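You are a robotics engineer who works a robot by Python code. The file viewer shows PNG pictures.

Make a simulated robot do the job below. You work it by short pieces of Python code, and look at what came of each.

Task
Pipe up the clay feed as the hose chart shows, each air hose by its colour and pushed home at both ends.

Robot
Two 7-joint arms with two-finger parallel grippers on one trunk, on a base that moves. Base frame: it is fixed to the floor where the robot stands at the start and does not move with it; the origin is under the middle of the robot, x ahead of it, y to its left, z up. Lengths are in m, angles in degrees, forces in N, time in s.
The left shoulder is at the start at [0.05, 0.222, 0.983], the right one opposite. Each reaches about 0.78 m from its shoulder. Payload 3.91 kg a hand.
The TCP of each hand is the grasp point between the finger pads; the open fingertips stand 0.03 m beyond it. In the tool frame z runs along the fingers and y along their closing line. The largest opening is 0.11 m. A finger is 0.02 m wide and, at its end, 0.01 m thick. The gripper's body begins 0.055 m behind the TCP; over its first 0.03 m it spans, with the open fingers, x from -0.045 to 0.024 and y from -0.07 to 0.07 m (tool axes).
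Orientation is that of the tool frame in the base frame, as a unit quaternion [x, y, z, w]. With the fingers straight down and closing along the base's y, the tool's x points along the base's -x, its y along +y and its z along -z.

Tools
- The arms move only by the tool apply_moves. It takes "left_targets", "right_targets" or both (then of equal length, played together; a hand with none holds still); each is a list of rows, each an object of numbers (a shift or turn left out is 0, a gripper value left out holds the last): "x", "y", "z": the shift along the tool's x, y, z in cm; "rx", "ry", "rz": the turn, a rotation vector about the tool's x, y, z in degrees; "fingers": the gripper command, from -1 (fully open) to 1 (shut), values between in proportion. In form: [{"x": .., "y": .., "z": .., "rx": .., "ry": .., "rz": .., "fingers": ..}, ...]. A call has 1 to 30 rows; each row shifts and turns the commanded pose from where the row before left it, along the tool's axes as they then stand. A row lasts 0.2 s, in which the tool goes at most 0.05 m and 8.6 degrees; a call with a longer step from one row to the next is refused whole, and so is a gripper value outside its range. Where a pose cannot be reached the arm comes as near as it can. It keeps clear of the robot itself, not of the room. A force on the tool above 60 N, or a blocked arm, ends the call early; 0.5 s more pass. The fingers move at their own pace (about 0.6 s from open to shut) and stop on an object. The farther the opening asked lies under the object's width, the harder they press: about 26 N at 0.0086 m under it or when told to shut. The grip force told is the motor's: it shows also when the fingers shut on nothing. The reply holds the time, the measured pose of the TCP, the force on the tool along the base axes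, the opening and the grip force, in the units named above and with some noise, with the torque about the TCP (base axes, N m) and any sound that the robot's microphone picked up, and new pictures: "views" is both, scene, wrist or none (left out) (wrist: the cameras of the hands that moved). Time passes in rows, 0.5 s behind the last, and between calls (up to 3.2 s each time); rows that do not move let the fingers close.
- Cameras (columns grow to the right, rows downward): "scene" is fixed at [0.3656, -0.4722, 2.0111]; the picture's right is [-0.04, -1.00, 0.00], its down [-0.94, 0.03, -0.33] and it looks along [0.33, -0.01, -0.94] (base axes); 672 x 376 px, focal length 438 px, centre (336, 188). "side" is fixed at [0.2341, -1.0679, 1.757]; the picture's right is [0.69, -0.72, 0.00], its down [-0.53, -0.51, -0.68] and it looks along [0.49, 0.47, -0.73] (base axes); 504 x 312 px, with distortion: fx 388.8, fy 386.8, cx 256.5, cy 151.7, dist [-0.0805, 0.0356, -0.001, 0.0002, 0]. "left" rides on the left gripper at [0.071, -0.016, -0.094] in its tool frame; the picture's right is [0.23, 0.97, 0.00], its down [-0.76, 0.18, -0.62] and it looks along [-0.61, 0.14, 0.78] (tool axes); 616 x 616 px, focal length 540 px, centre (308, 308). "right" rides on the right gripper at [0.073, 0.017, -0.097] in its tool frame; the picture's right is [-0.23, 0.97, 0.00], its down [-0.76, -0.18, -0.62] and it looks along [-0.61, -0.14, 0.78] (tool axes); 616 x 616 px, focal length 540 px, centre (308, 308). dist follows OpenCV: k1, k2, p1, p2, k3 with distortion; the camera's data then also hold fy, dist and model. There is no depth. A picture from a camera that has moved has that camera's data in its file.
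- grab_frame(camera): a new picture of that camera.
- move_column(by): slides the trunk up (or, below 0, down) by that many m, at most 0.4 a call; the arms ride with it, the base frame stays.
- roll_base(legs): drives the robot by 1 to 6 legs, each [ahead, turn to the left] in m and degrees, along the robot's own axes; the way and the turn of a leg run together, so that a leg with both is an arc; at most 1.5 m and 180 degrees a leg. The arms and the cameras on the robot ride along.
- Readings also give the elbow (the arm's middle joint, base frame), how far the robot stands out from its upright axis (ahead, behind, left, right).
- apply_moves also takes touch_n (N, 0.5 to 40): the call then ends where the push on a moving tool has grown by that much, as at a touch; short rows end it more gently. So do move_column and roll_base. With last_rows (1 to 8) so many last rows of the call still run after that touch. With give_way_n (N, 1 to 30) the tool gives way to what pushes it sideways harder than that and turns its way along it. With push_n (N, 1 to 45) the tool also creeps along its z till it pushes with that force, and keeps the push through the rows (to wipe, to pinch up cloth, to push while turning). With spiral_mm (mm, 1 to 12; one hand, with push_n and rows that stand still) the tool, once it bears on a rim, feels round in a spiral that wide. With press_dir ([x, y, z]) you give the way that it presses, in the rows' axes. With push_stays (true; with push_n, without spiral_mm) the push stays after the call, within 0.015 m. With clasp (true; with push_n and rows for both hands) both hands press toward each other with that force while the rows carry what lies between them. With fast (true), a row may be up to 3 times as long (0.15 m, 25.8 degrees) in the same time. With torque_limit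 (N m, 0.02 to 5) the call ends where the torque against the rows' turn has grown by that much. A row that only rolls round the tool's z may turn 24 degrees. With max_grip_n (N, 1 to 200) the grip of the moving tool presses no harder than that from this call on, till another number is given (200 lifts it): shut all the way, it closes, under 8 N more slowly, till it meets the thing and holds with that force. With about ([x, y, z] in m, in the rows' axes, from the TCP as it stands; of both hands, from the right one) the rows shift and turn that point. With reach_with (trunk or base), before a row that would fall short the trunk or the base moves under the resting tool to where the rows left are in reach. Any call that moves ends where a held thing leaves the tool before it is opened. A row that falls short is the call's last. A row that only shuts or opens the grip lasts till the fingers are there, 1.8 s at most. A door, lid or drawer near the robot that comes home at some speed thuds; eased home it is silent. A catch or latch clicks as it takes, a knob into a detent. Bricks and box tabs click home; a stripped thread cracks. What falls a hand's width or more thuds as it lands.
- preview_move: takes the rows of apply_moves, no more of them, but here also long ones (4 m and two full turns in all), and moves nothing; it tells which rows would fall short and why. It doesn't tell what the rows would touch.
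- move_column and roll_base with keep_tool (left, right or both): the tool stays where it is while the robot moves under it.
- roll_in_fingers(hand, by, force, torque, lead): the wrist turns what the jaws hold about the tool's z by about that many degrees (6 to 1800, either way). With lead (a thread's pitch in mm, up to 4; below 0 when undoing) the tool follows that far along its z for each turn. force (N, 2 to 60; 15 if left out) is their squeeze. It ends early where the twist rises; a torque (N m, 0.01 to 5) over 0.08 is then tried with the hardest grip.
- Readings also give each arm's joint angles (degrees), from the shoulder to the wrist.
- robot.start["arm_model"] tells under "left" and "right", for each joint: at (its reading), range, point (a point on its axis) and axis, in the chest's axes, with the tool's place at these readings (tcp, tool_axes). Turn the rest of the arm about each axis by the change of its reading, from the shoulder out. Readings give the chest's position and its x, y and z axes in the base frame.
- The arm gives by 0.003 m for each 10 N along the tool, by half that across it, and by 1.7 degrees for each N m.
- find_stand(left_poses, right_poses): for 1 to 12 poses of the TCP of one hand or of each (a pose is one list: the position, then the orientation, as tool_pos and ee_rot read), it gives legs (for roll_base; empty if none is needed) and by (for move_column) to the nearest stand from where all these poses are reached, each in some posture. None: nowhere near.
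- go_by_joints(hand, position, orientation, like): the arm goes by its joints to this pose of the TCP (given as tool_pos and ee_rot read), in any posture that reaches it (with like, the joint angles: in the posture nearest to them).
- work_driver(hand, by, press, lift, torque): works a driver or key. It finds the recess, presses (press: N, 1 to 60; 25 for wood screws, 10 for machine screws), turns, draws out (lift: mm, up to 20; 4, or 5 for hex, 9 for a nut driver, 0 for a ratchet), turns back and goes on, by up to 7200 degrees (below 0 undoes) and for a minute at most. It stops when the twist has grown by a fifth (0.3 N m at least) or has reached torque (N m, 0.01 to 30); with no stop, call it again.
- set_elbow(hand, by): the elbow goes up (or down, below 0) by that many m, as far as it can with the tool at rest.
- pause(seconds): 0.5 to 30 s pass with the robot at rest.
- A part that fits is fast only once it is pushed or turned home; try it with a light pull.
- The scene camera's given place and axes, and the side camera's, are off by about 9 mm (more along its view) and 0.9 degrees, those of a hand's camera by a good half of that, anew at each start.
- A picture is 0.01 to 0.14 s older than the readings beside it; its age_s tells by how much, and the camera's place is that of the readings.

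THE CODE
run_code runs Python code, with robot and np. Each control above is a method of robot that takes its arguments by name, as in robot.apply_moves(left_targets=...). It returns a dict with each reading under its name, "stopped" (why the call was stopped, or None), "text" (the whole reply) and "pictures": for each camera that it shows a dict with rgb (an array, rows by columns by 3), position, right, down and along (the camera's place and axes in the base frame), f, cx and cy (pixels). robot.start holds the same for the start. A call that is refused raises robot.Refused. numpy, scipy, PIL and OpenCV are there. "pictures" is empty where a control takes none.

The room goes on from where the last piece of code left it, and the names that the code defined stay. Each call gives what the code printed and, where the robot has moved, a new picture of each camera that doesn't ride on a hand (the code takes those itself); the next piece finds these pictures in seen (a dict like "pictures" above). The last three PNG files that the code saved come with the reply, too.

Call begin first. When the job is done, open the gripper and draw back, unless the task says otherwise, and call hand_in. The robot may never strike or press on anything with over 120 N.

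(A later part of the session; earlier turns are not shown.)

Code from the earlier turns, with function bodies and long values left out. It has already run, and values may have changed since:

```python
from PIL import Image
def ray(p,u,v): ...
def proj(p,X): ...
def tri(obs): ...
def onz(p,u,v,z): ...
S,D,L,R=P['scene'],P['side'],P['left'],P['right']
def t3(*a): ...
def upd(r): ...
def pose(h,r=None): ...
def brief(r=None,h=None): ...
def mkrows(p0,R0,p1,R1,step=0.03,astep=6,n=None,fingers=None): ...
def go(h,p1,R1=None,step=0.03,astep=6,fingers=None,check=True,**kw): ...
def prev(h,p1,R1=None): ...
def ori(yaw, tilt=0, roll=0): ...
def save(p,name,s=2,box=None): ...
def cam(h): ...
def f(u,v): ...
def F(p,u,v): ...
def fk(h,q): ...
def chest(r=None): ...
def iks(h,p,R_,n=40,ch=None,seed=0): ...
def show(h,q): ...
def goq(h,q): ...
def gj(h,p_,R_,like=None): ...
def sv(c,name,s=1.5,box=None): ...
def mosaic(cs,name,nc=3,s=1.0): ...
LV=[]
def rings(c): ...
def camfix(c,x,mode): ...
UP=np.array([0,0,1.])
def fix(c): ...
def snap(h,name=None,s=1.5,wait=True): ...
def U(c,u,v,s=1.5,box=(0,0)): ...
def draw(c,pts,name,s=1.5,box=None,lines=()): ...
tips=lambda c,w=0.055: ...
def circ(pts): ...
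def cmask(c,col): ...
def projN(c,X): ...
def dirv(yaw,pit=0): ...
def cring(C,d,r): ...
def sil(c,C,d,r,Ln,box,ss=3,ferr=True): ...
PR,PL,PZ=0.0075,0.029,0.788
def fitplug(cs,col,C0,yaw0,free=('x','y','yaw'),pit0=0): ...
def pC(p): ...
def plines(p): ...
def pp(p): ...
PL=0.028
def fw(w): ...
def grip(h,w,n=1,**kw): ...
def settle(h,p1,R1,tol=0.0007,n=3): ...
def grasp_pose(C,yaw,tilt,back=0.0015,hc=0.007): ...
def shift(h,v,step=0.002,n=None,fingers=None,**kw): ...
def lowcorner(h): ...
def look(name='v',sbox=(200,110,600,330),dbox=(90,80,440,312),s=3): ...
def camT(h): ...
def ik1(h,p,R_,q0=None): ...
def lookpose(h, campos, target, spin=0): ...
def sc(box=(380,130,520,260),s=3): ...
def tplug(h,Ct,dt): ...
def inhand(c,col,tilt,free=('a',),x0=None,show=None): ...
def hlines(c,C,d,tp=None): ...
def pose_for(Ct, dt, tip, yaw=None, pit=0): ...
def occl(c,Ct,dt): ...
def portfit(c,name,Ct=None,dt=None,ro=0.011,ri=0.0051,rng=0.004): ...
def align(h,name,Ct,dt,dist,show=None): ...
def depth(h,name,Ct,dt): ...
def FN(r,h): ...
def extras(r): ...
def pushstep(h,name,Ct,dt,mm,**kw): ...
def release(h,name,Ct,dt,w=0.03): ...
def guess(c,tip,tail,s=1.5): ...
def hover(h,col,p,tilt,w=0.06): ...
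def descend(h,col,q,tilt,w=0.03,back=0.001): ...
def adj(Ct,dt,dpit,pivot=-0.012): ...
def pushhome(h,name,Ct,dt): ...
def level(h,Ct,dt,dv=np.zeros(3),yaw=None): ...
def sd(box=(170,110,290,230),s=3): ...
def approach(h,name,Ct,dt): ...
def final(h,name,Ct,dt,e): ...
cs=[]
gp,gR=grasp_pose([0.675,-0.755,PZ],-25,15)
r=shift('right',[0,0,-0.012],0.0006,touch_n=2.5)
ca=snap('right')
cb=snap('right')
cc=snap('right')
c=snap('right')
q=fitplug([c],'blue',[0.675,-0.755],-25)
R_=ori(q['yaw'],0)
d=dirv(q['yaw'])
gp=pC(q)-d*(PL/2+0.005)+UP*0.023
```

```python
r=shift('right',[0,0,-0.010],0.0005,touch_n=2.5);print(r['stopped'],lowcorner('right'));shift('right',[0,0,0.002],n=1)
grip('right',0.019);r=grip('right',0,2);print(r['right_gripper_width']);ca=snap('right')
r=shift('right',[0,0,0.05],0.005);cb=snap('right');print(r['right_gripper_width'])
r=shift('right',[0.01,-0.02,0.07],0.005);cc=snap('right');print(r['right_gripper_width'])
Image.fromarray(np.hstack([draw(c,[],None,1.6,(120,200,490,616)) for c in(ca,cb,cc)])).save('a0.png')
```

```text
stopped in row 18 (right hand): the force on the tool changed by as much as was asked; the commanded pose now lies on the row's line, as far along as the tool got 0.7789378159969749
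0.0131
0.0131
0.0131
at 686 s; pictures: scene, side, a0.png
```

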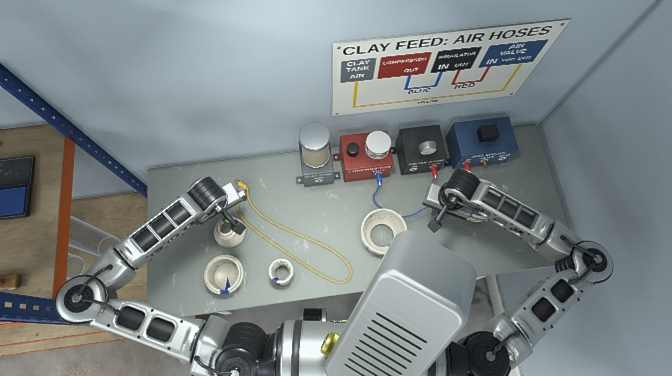

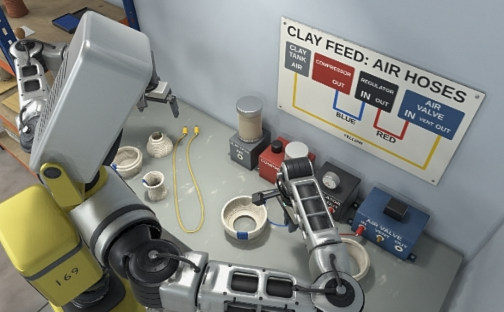

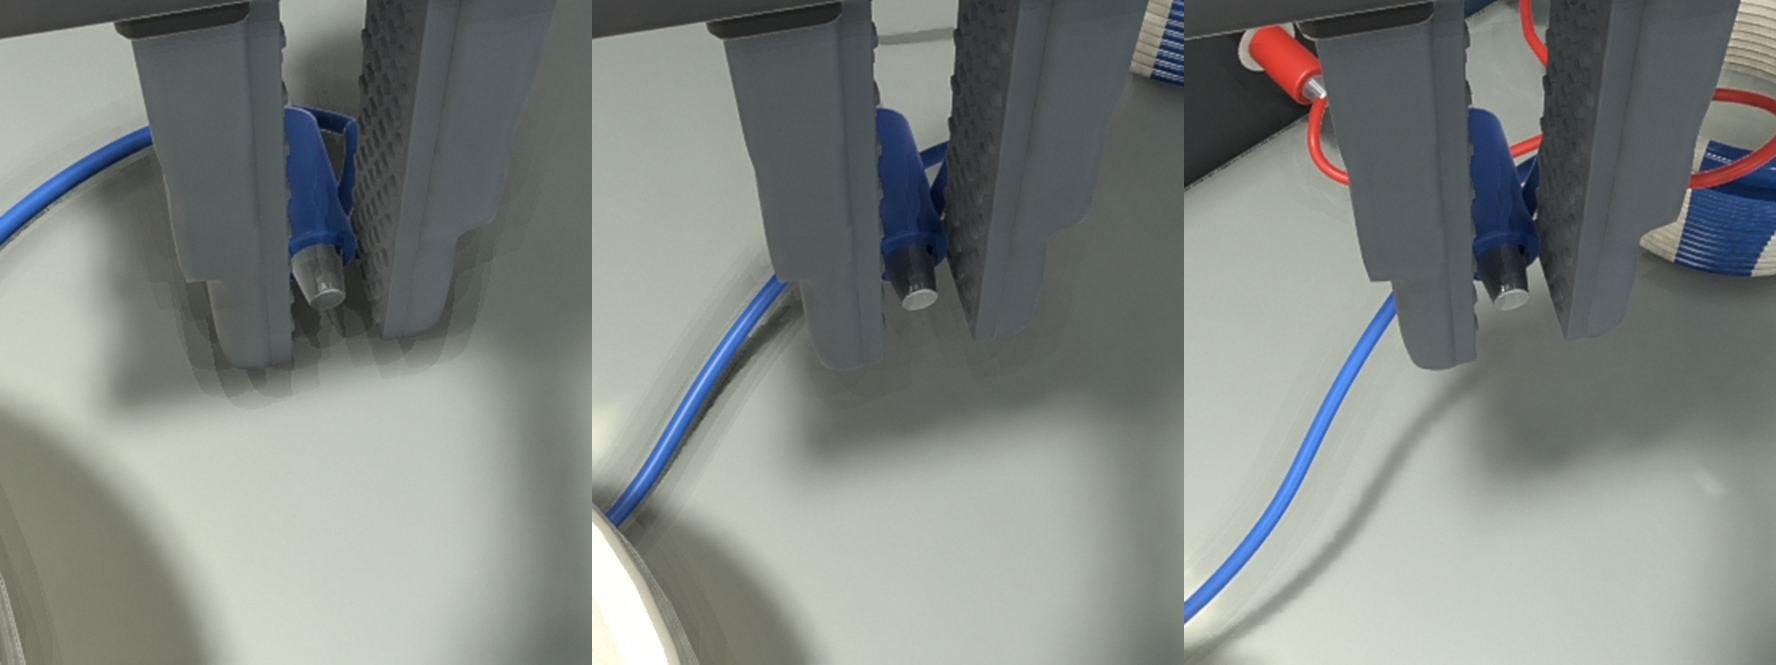

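```python
brief(h='right')
for p_,R_ in [([0.68,-0.40,1.03],ori(-20,20)),([0.66,-0.57,0.97],ori(-70,30))]:
    tx=prev('left',p_,R_);print(tx)
    if 'every row' not in tx: break
    r=go('left',p_,R_);print(r['left_joint angles'],r['left_elbow'])
c=snap('left','a0',2.5)
```

```text
right pos [0.6676, -0.7627, 0.9316] q [0.198, 0.98, 0.001, -0.003] F [-0.3, 0.2, -0.6] w 0.0131 gf 25.8 J [83.1, 55.5, -86.9, 114.1, -94.4, 89.1, -101.4] elb [0.4899, -0.9904, 1.1295]
stopped: None | base [0.2767, -0.5238, -2.5] out [0.448, 0.293, 0.573, 0.518] chest [0.2785, -0.5233, 1.1491] t 686.1
   left_mean force : [-0.09, -0.22, 0.01]
   right_mean force : [0.32, 0.33, -0.36]
every row is in reach
[121.1, 48.5, -111.6, 128.1, -90.5, 69.3, -118.6] [0.5323, -0.1039, 1.2561]
every row is in reach
go err left 0.0062 0.3
[105.1, 25.7, -108.3, 116.2, -96.5, 46.0, -152.5] [0.6133, -0.2021, 1.213]
at 691 s; pictures: scene, side, a0.png
```

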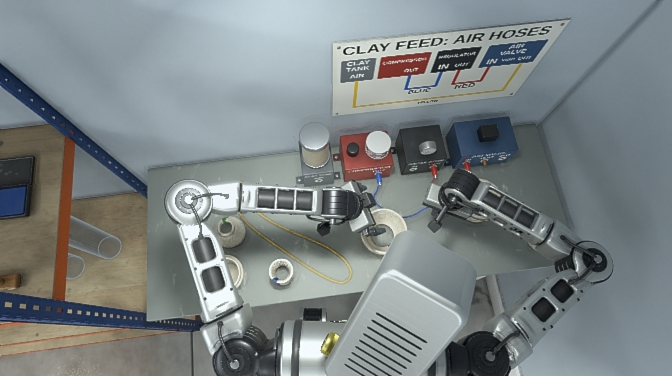

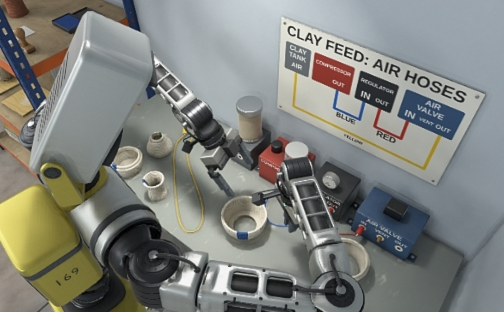

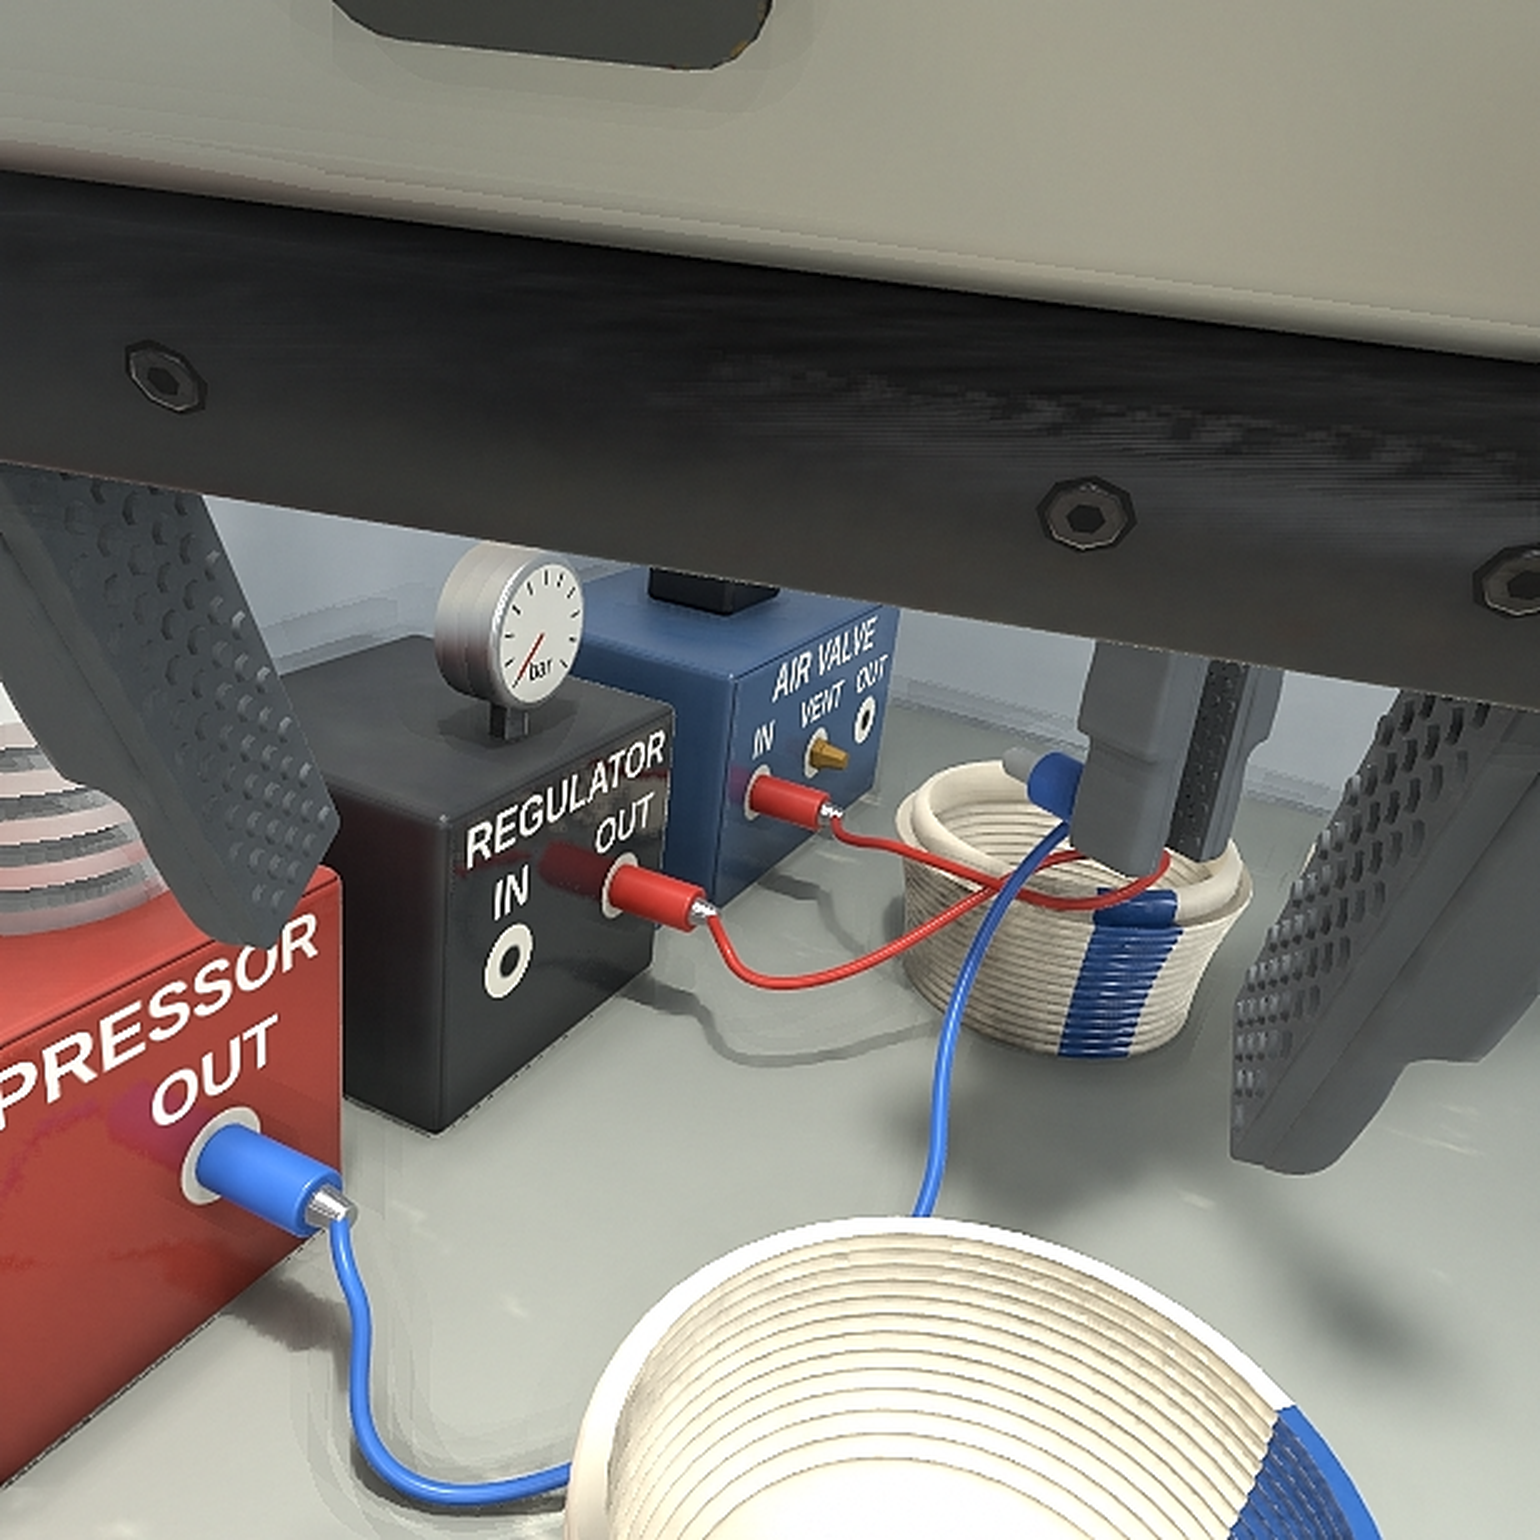

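```python
go('left',[0.68,-0.40,1.03],ori(-20,20));go('left',[0.68,-0.25,1.03],ori(20,10))
R_=ori(-23,0);tp=np.array([0.625,-0.785,0.812])
go('right',tp+UP*0.09,R_,step=0.006);go('right',tp+UP*0.008,R_,step=0.006,touch_n=4)
r=shift('right',[0,0,-0.012],0.0006,touch_n=2.5);print(r['stopped'],lowcorner('right'));shift('right',[0,0,0.0008],n=1)
grip('right',0.02);grip('right',0.03);shift('right',[0,0,0.06],0.008)
go('right',[0.66,-0.76,0.93],ori(-10,0),fingers=-1);c=snap('right','a0',1.5)
```

```text
go err left 0.0056 0.2
stopped in row 18 (right hand): the force on the tool changed by as much as was asked; the commanded pose now lies on the row's line, as far along as the tool got 0.78188045227865
at 710 s; pictures: scene, side, a0.png
```

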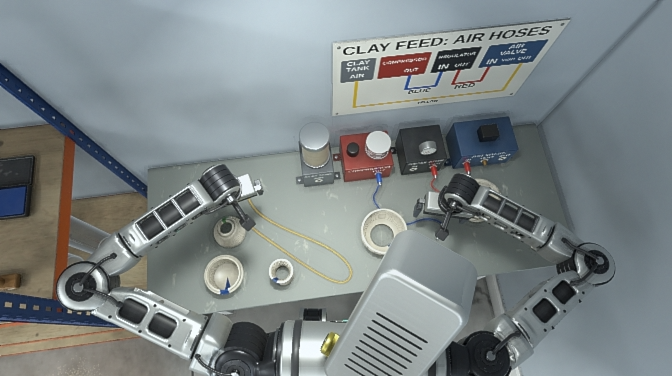

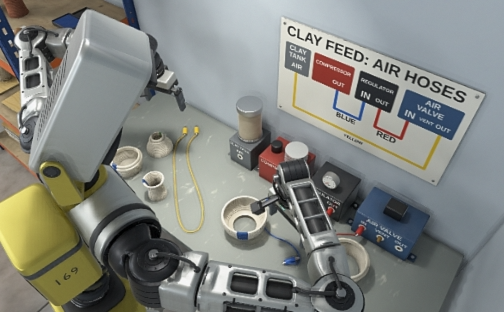

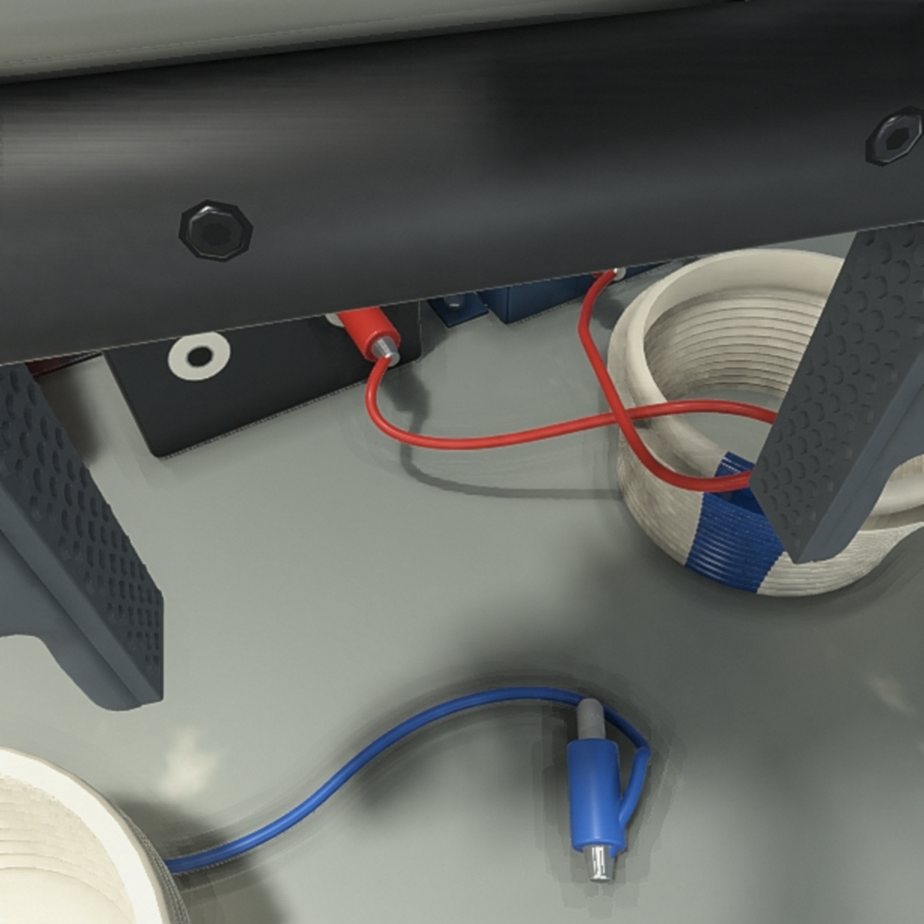

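```python
A_=onz(*U(c,385,740),0.7825);B_=onz(*U(c,455,702),0.7825);M_=onz(*U(c,420,718),0.7825);d=B_-A_;yw=np.degrees(np.arctan2(d[1],d[0]));print(M_,yw)
R_=ori(yw,0);tp=np.r_[M_[:2],0.811]
go('right',tp+UP*0.07,R_,fingers=fw(0.025));go('right',tp+UP*0.006,R_,step=0.006,touch_n=4);ca=snap('right')
r=shift('right',[0,0,-0.011],0.0005,touch_n=2.5);print(r['stopped'],lowcorner('right'));shift('right',[0,0,0.0004],n=1)
r=grip('right',0,3,max_grip_n=10);print(r['right_gripper_width'],r['right_grip_force'])
shift('right',[0,0,0.06],0.005);cb=snap('right');r=shift('right',[0,0,0.09],0.005);cc=snap('right');print(r['right_gripper_width'])
Image.fromarray(np.hstack([draw(c,[],None,1.3,(80,160,530,616)) for c in(ca,cb,cc)])).save('a0.png');look('a1',(330,150,500,280),(220,150,360,290),4)
```

```text
[ 0.6882 -0.7536  0.7825] -83.54295328799479
stopped in row 17 (right hand): the force on the tool changed by as much as was asked; the commanded pose now lies on the row's line, as far along as the tool got 0.7803571432999659
0.0035 11.4
0.0035
at 734 s; pictures: scene, side, a0.png, a1.png
```

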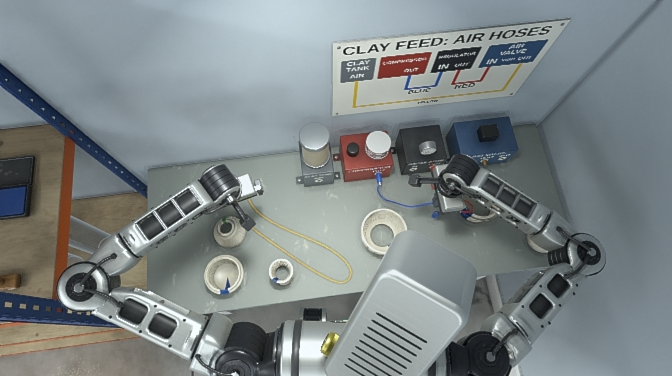

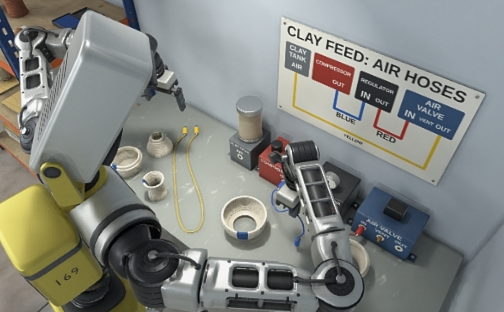

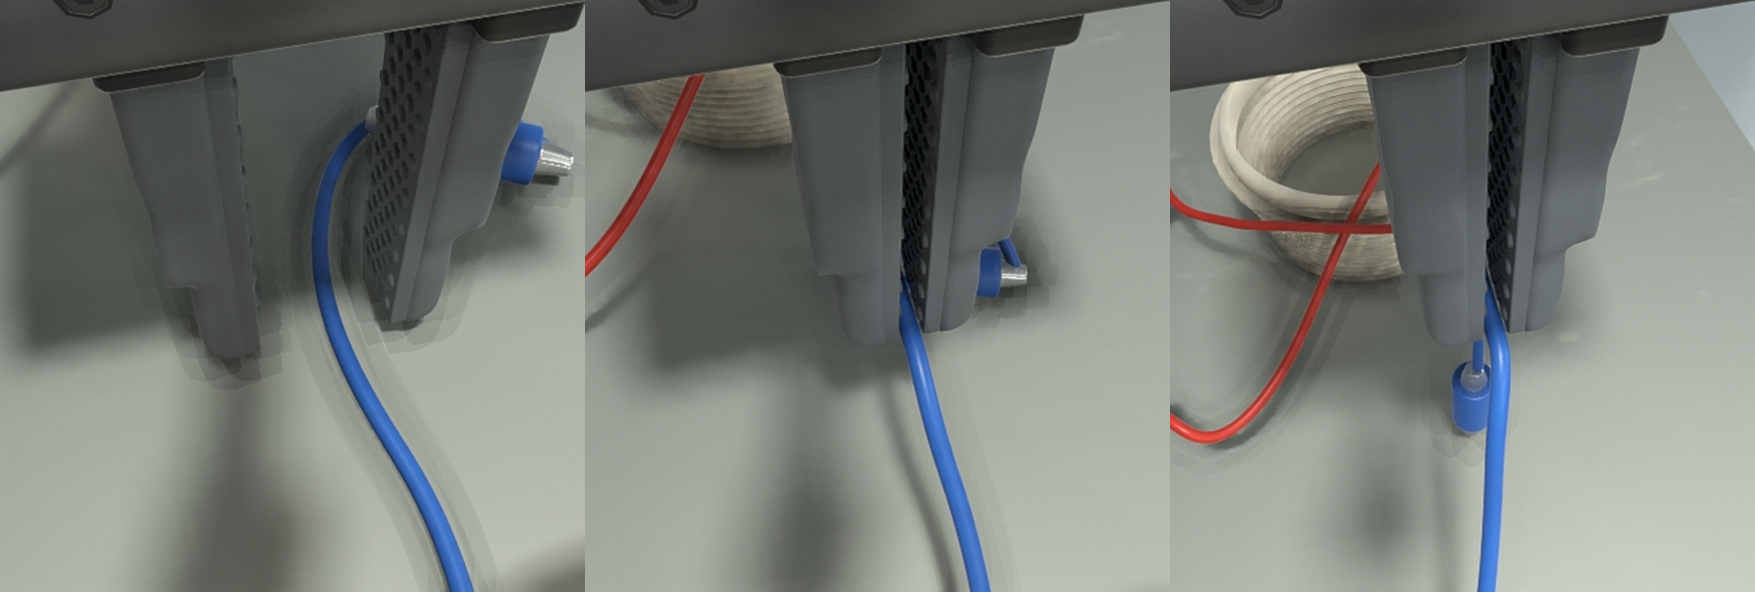

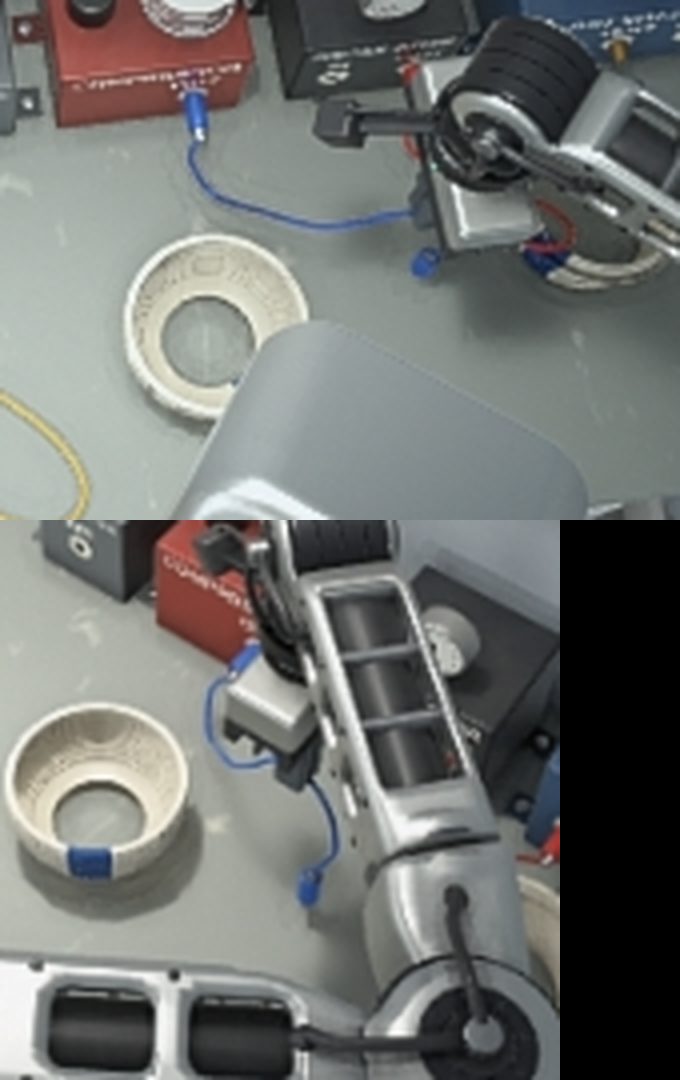

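```python
print(tri([U(cc,1471-1170,405,1.3,(80,160)),(D,220+309/4,150+368/4),(S,330+425/4,150+262/4)]),pose('right')[0])
ims=[];cs=[]
go('right',[0.705,-0.775,0.965],ori(-55,0),step=0.003,astep=2);upd(robot.pause(seconds=1.5));ims.append(sd((240,170,350,280),4));cs.append(snap('right'))
for p_ in ([0.69,-0.772,0.945],[0.665,-0.768,0.928],[0.645,-0.765,0.905]):
    go('right',p_,ori(-50,0),step=0.003);ims.append(sd((240,170,350,280),4));cs.append(snap('right'))
Image.fromarray(np.hstack(ims)).save('a0.png');mosaic(cs,'a1',2,0.9)
```

```text
(array([ 0.6911, -0.7734,  0.8204]), [3.3, 6.4, 7.7]) [ 0.69  -0.755  0.961]
at 753 s; pictures: scene, side, a0.png, a1.png
```

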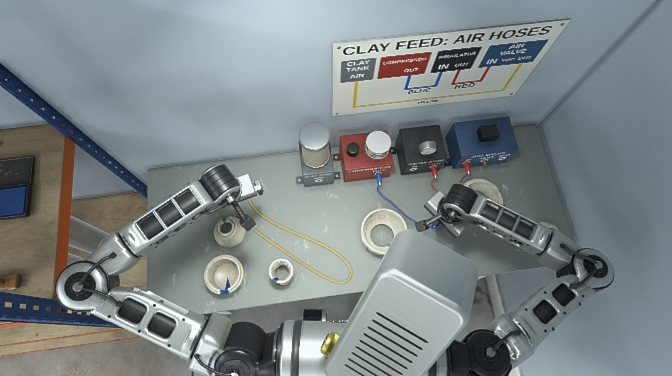

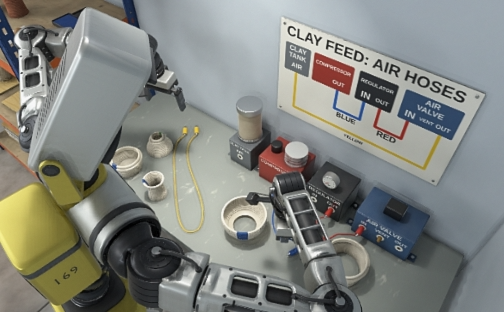

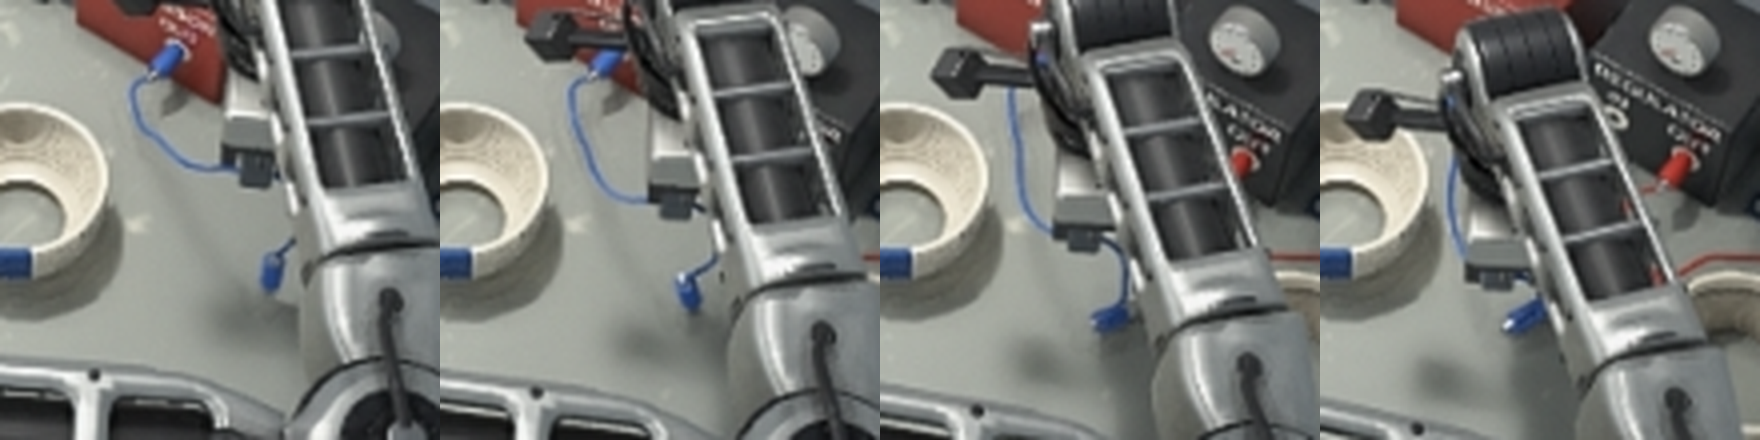

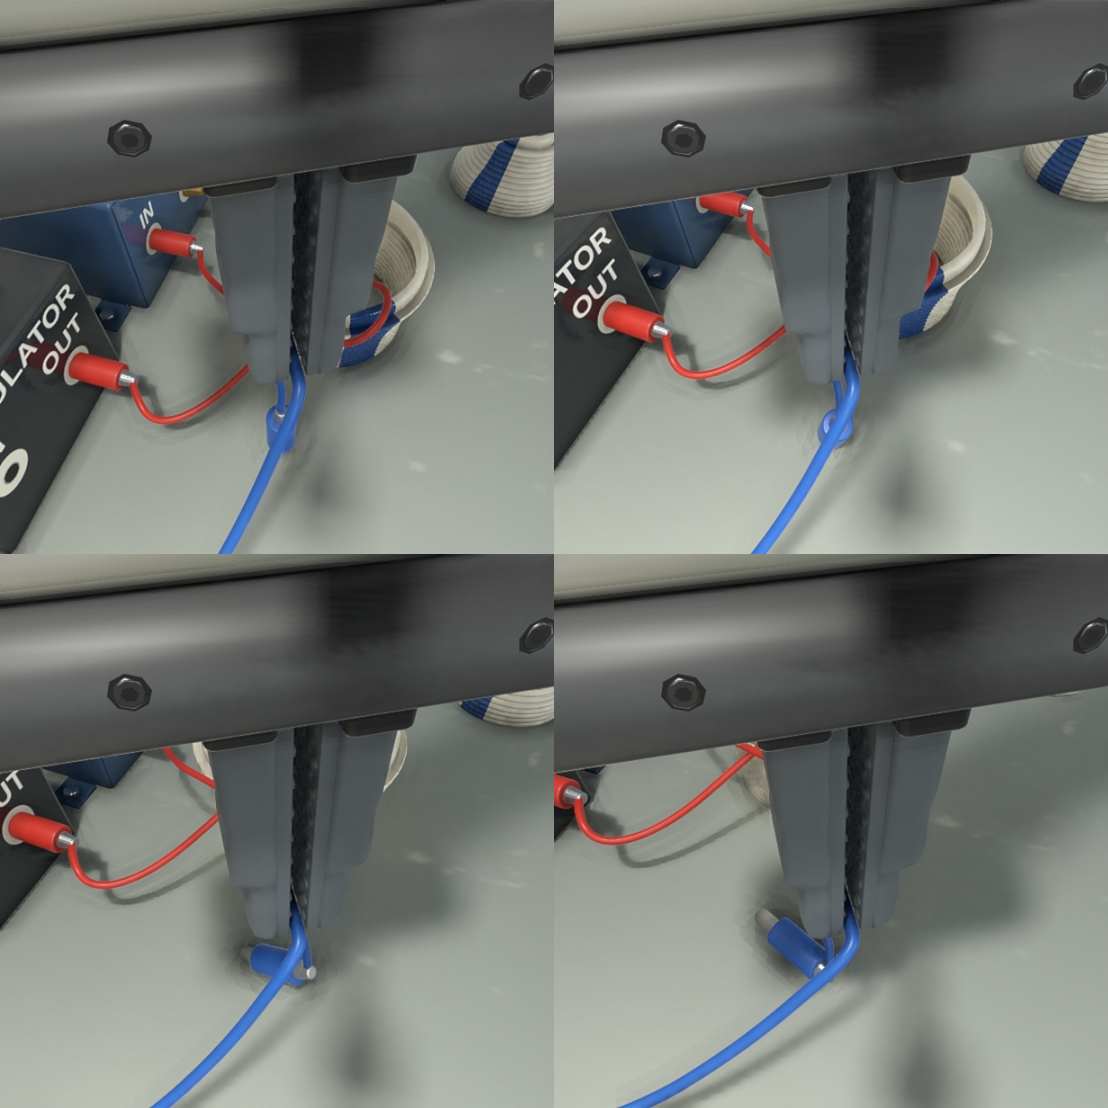

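```python
cs=[]
for p_ in ([0.61,-0.755,0.875],[0.585,-0.745,0.84],[0.578,-0.742,0.817]):
    r=go('right',p_,ori(-45,0),step=0.004,touch_n=3);cs.append(snap('right'))
grip('right',0.02,2,max_grip_n=200);shift('right',[0,0,0.06],0.008)
go('right',[0.63,-0.76,0.92],ori(-15,3),fingers=fw(0.08));c=snap('right','a0',1.5);mosaic(cs,'a1',3,0.8)
```

```text
STOP stopped in row 11 (right hand): the force on the tool changed by as much as was asked; the commanded pose now lies on the row's line, as far along as the tool got
go err right 0.0103 0.6
STOP stopped in row 7 (right hand): the force on the tool changed by as much as was asked; the commanded pose now lies on the row's line, as far along as the tool got
go err right 0.0161 0.4
at 768 s; pictures: scene, side, a0.png, a1.png
```

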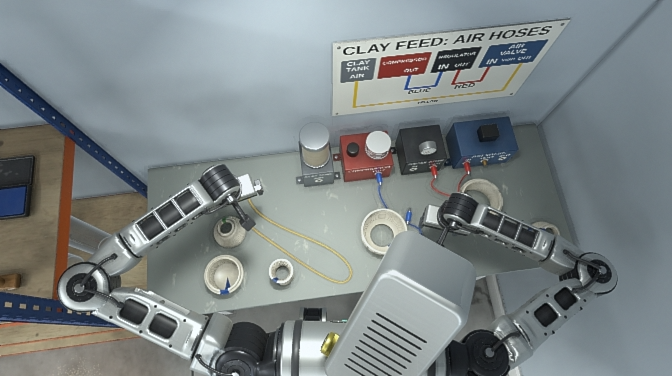

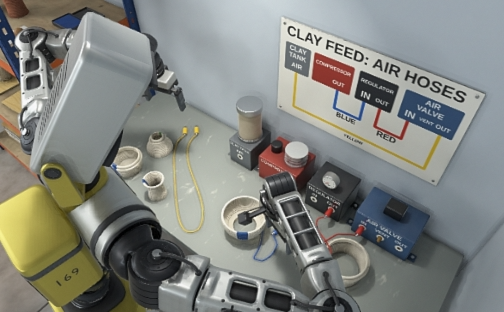

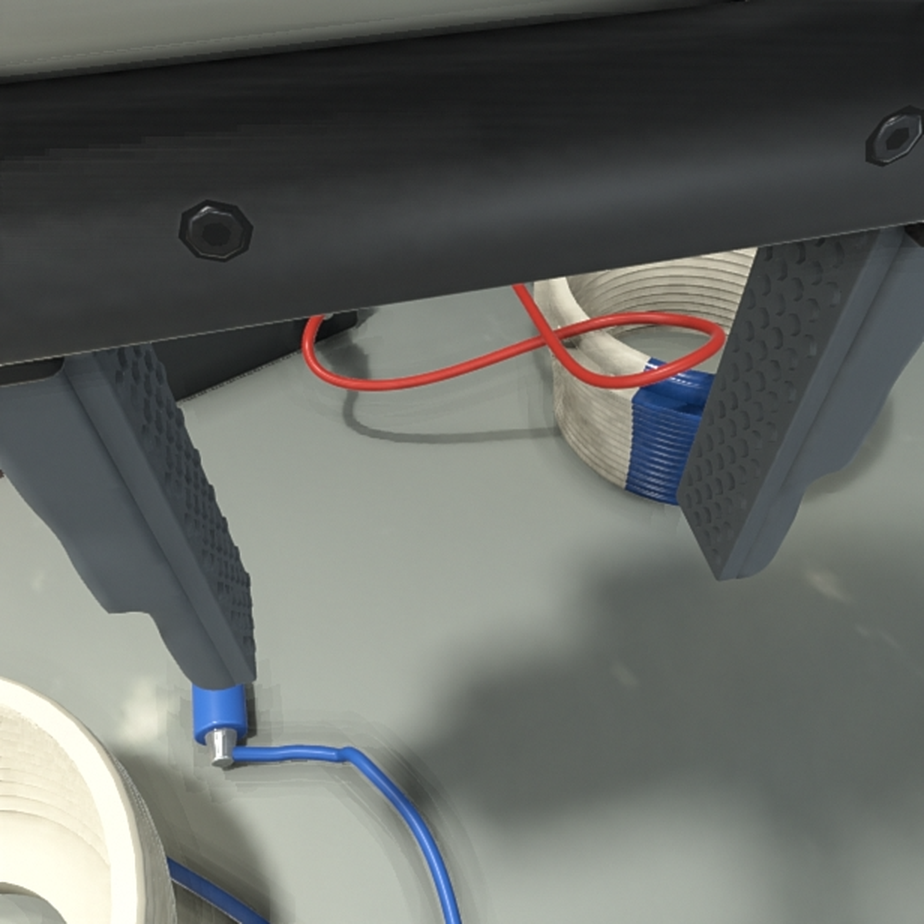

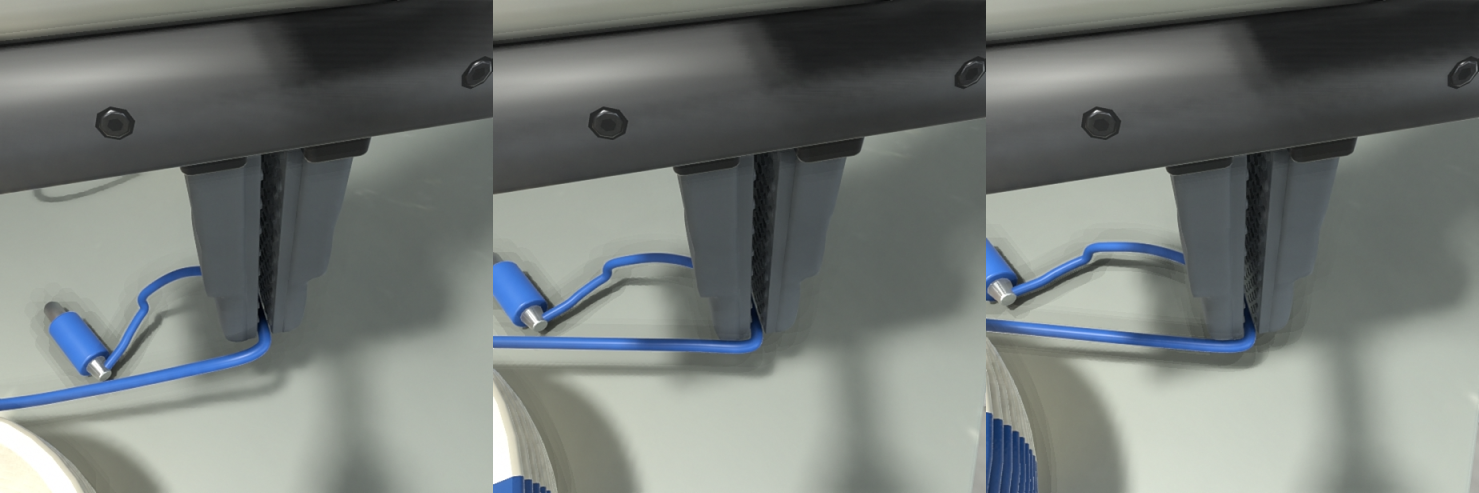

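```python
go('right',[0.67,-0.67,0.96],ori(-5,0),fingers=-1);cH=snap('right','a0',1.5)
go('right',[0.76,-0.69,0.93],ori(35,15));cI=snap('right','a1',1.5)
```

```text
go err right 0.0052 0.4
go err right 0.0053 0.3
at 772 s; pictures: scene, side, a0.png, a1.png
```

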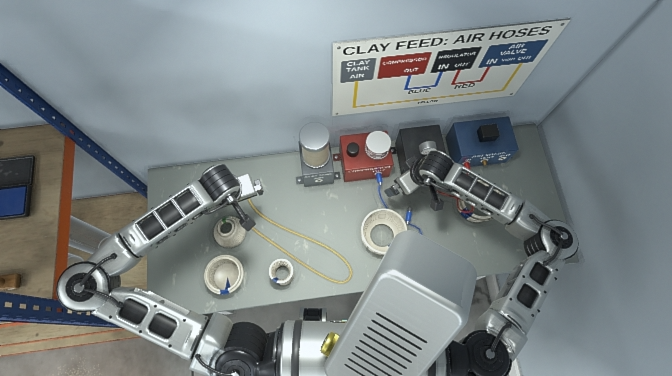

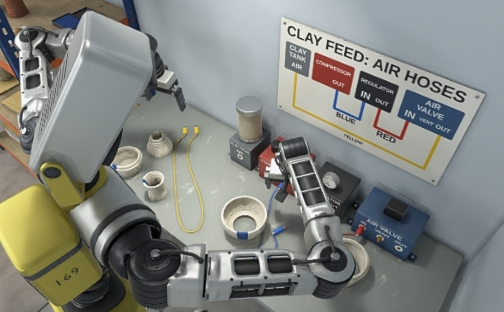

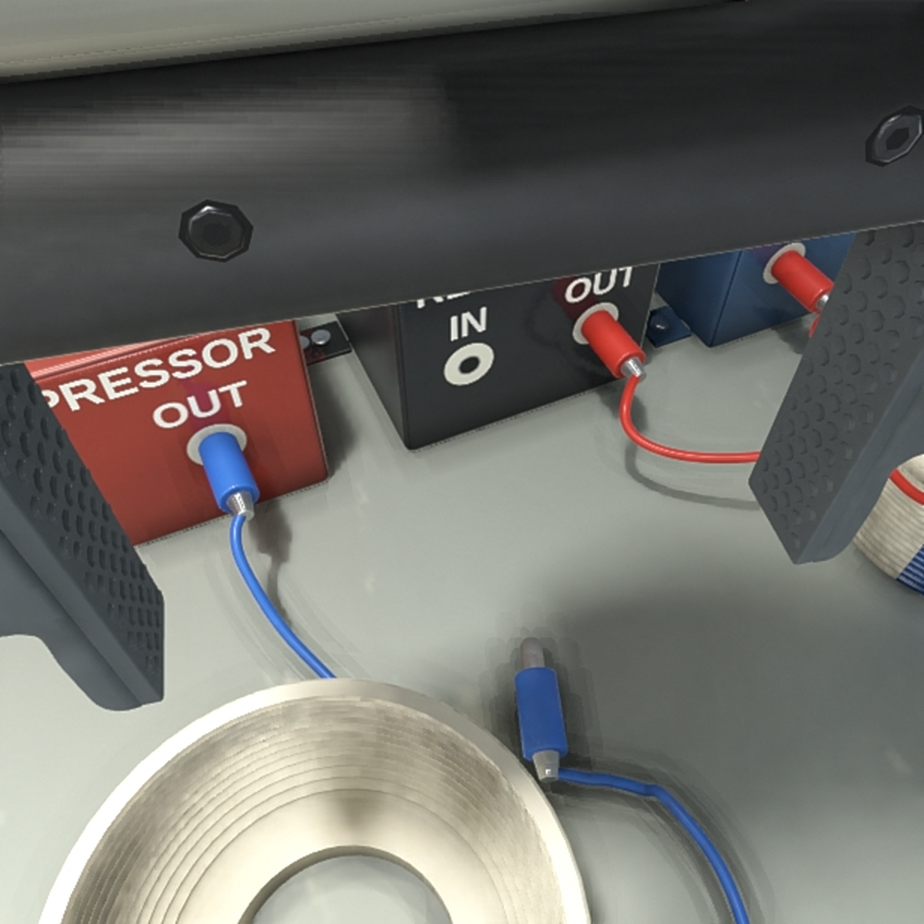

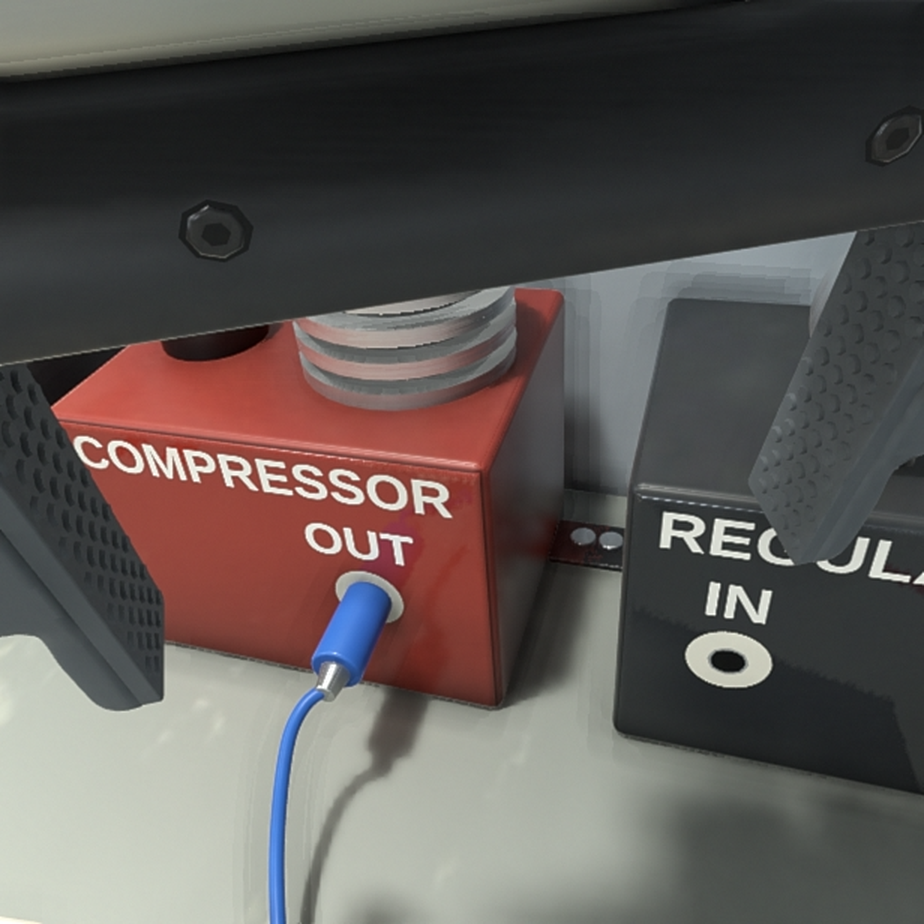

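```python
C0,y0=guess(cH,(531,640),(547,779));p=fitplug([cH],'blue',C0,y0);print(pp(p))
for z in(0.835,0.84,0.845,0.85):
    print(z,circ([onz(*U(cH,*u),z) for u in[(45,915),(150,745),(335,678),(510,755),(590,915)]]),circ([onz(*U(fix(dict(LV[-1],w=.11)),*u,0.6),z) for u in[(594-370,1100-740),(615-370,1058-740),(655-370,1047-740),(710-370,1057-740),(738-370,1072-740)]]))
gp,gR=grasp_pose(pC(p),p['yaw'],15,0.002)
bc=np.array([0.6445,-0.6195])
for zt,yt in((0.03,0.022),(0.01,0.03),(-0.01,0.033),(-0.03,0.036),(-0.045,0.04)):
    for xt in(-.01,.01):
        X=gp+gR.apply([xt,yt,zt]);print(zt,xt,X,round(np.linalg.norm(X[:2]-bc),4))
print(gp+gR.apply([0.024,0.07,-0.055]))
```

```text
{'x': 0.695, 'y': -0.7056, 'z': 0.788, 'yaw': -13.9021, 'pit': 0.0, 'r': 0.0075, 'L': 0.028}
0.835 (array([ 0.6438, -0.6225]), np.float64(0.06757418175511085)) (array([ 0.63 , -0.641]), np.float64(0.082343022222246))
0.84 (array([ 0.6429, -0.623 ]), np.float64(0.06607561125564114)) (array([ 0.628 , -0.6364]), np.float64(0.08044952468161183))
0.845 (array([ 0.6419, -0.6236]), np.float64(0.06457704075617438)) (array([ 0.6261, -0.6318]), np.float64(0.07855602714096334))
0.85 (array([ 0.641 , -0.6242]), np.float64(0.06307847025671251)) (array([ 0.6241, -0.6271]), np.float64(0.07666252960031975))
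0.03 -0.01 [ 0.7086 -0.6863  0.7862] 0.0926
0.03 0.01 [ 0.6898 -0.6817  0.781 ] 0.0769
0.01 -0.01 [ 0.7055 -0.6773  0.8055] 0.084
0.01 0.01 [ 0.6867 -0.6727  0.8003] 0.0679
-0.01 -0.01 [ 0.7012 -0.6732  0.8248] 0.078
-0.01 0.01 [ 0.6824 -0.6685  0.8196] 0.062
-0.03 -0.01 [ 0.6969 -0.669   0.8441] 0.0721
-0.03 0.01 [ 0.6781 -0.6644  0.839 ] 0.0561
-0.045 -0.01 [ 0.6941 -0.6642  0.8586] 0.0667
-0.045 0.01 [ 0.6753 -0.6595  0.8534] 0.0505
[ 0.6669 -0.6265  0.8595]
at 772 s; pictures: none, as the robot has not moved
```

```python
A_=onz(*U(cH,672,803),0.7825);B_=onz(*U(cH,715,860),0.7825);M_=onz(*U(cH,696,829),0.7825);d=B_-A_;yw=np.degrees(np.arctan2(d[1],d[0]));print(M_,yw)
R_=ori(yw,0);tp=np.r_[M_[:2],0.811]
go('right',[0.69,-0.745,0.96],ori(-50,5));print(prev('right',tp+UP*0.08,R_))
go('right',tp+UP*0.08,R_,fingers=fw(0.022));go('right',tp+UP*0.006,R_,step=0.006,touch_n=4);ca=snap('right')
r=shift('right',[0,0,-0.011],0.0005,touch_n=2.5);print(r['stopped'],lowcorner('right'));shift('right',[0,0,0.0004],n=1)
r=grip('right',0,3,max_grip_n=10);print(r['right_gripper_width'],r['right_grip_force'])
shift('right',[0,0,0.004],0.002);r=shift('right',[0.0,-0.045,0],0.002,touch_n=2.5);print(r['stopped']);cb=snap('right')
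grip('right',0.018,2,max_grip_n=200);shift('right',[0,0,0.08],0.008)
go('right',[0.66,-0.75,0.94],ori(-60,0));go('right',[0.66,-0.74,0.93],ori(-15,3),fingers=fw(0.09));c=snap('right','a0',1.5);mosaic([ca,cb],'a1',2,0.8)
```

```text
[ 0.646  -0.7405  0.7825] -166.03629579541223
every row is in reach
stopped in row 20 (right hand): the force on the tool changed by as much as was asked; the commanded pose now lies on the row's line, as far along as the tool got 0.7790853682653489
0.0033 11.6
None
at 807 s; pictures: scene, side, a0.png, a1.png
```

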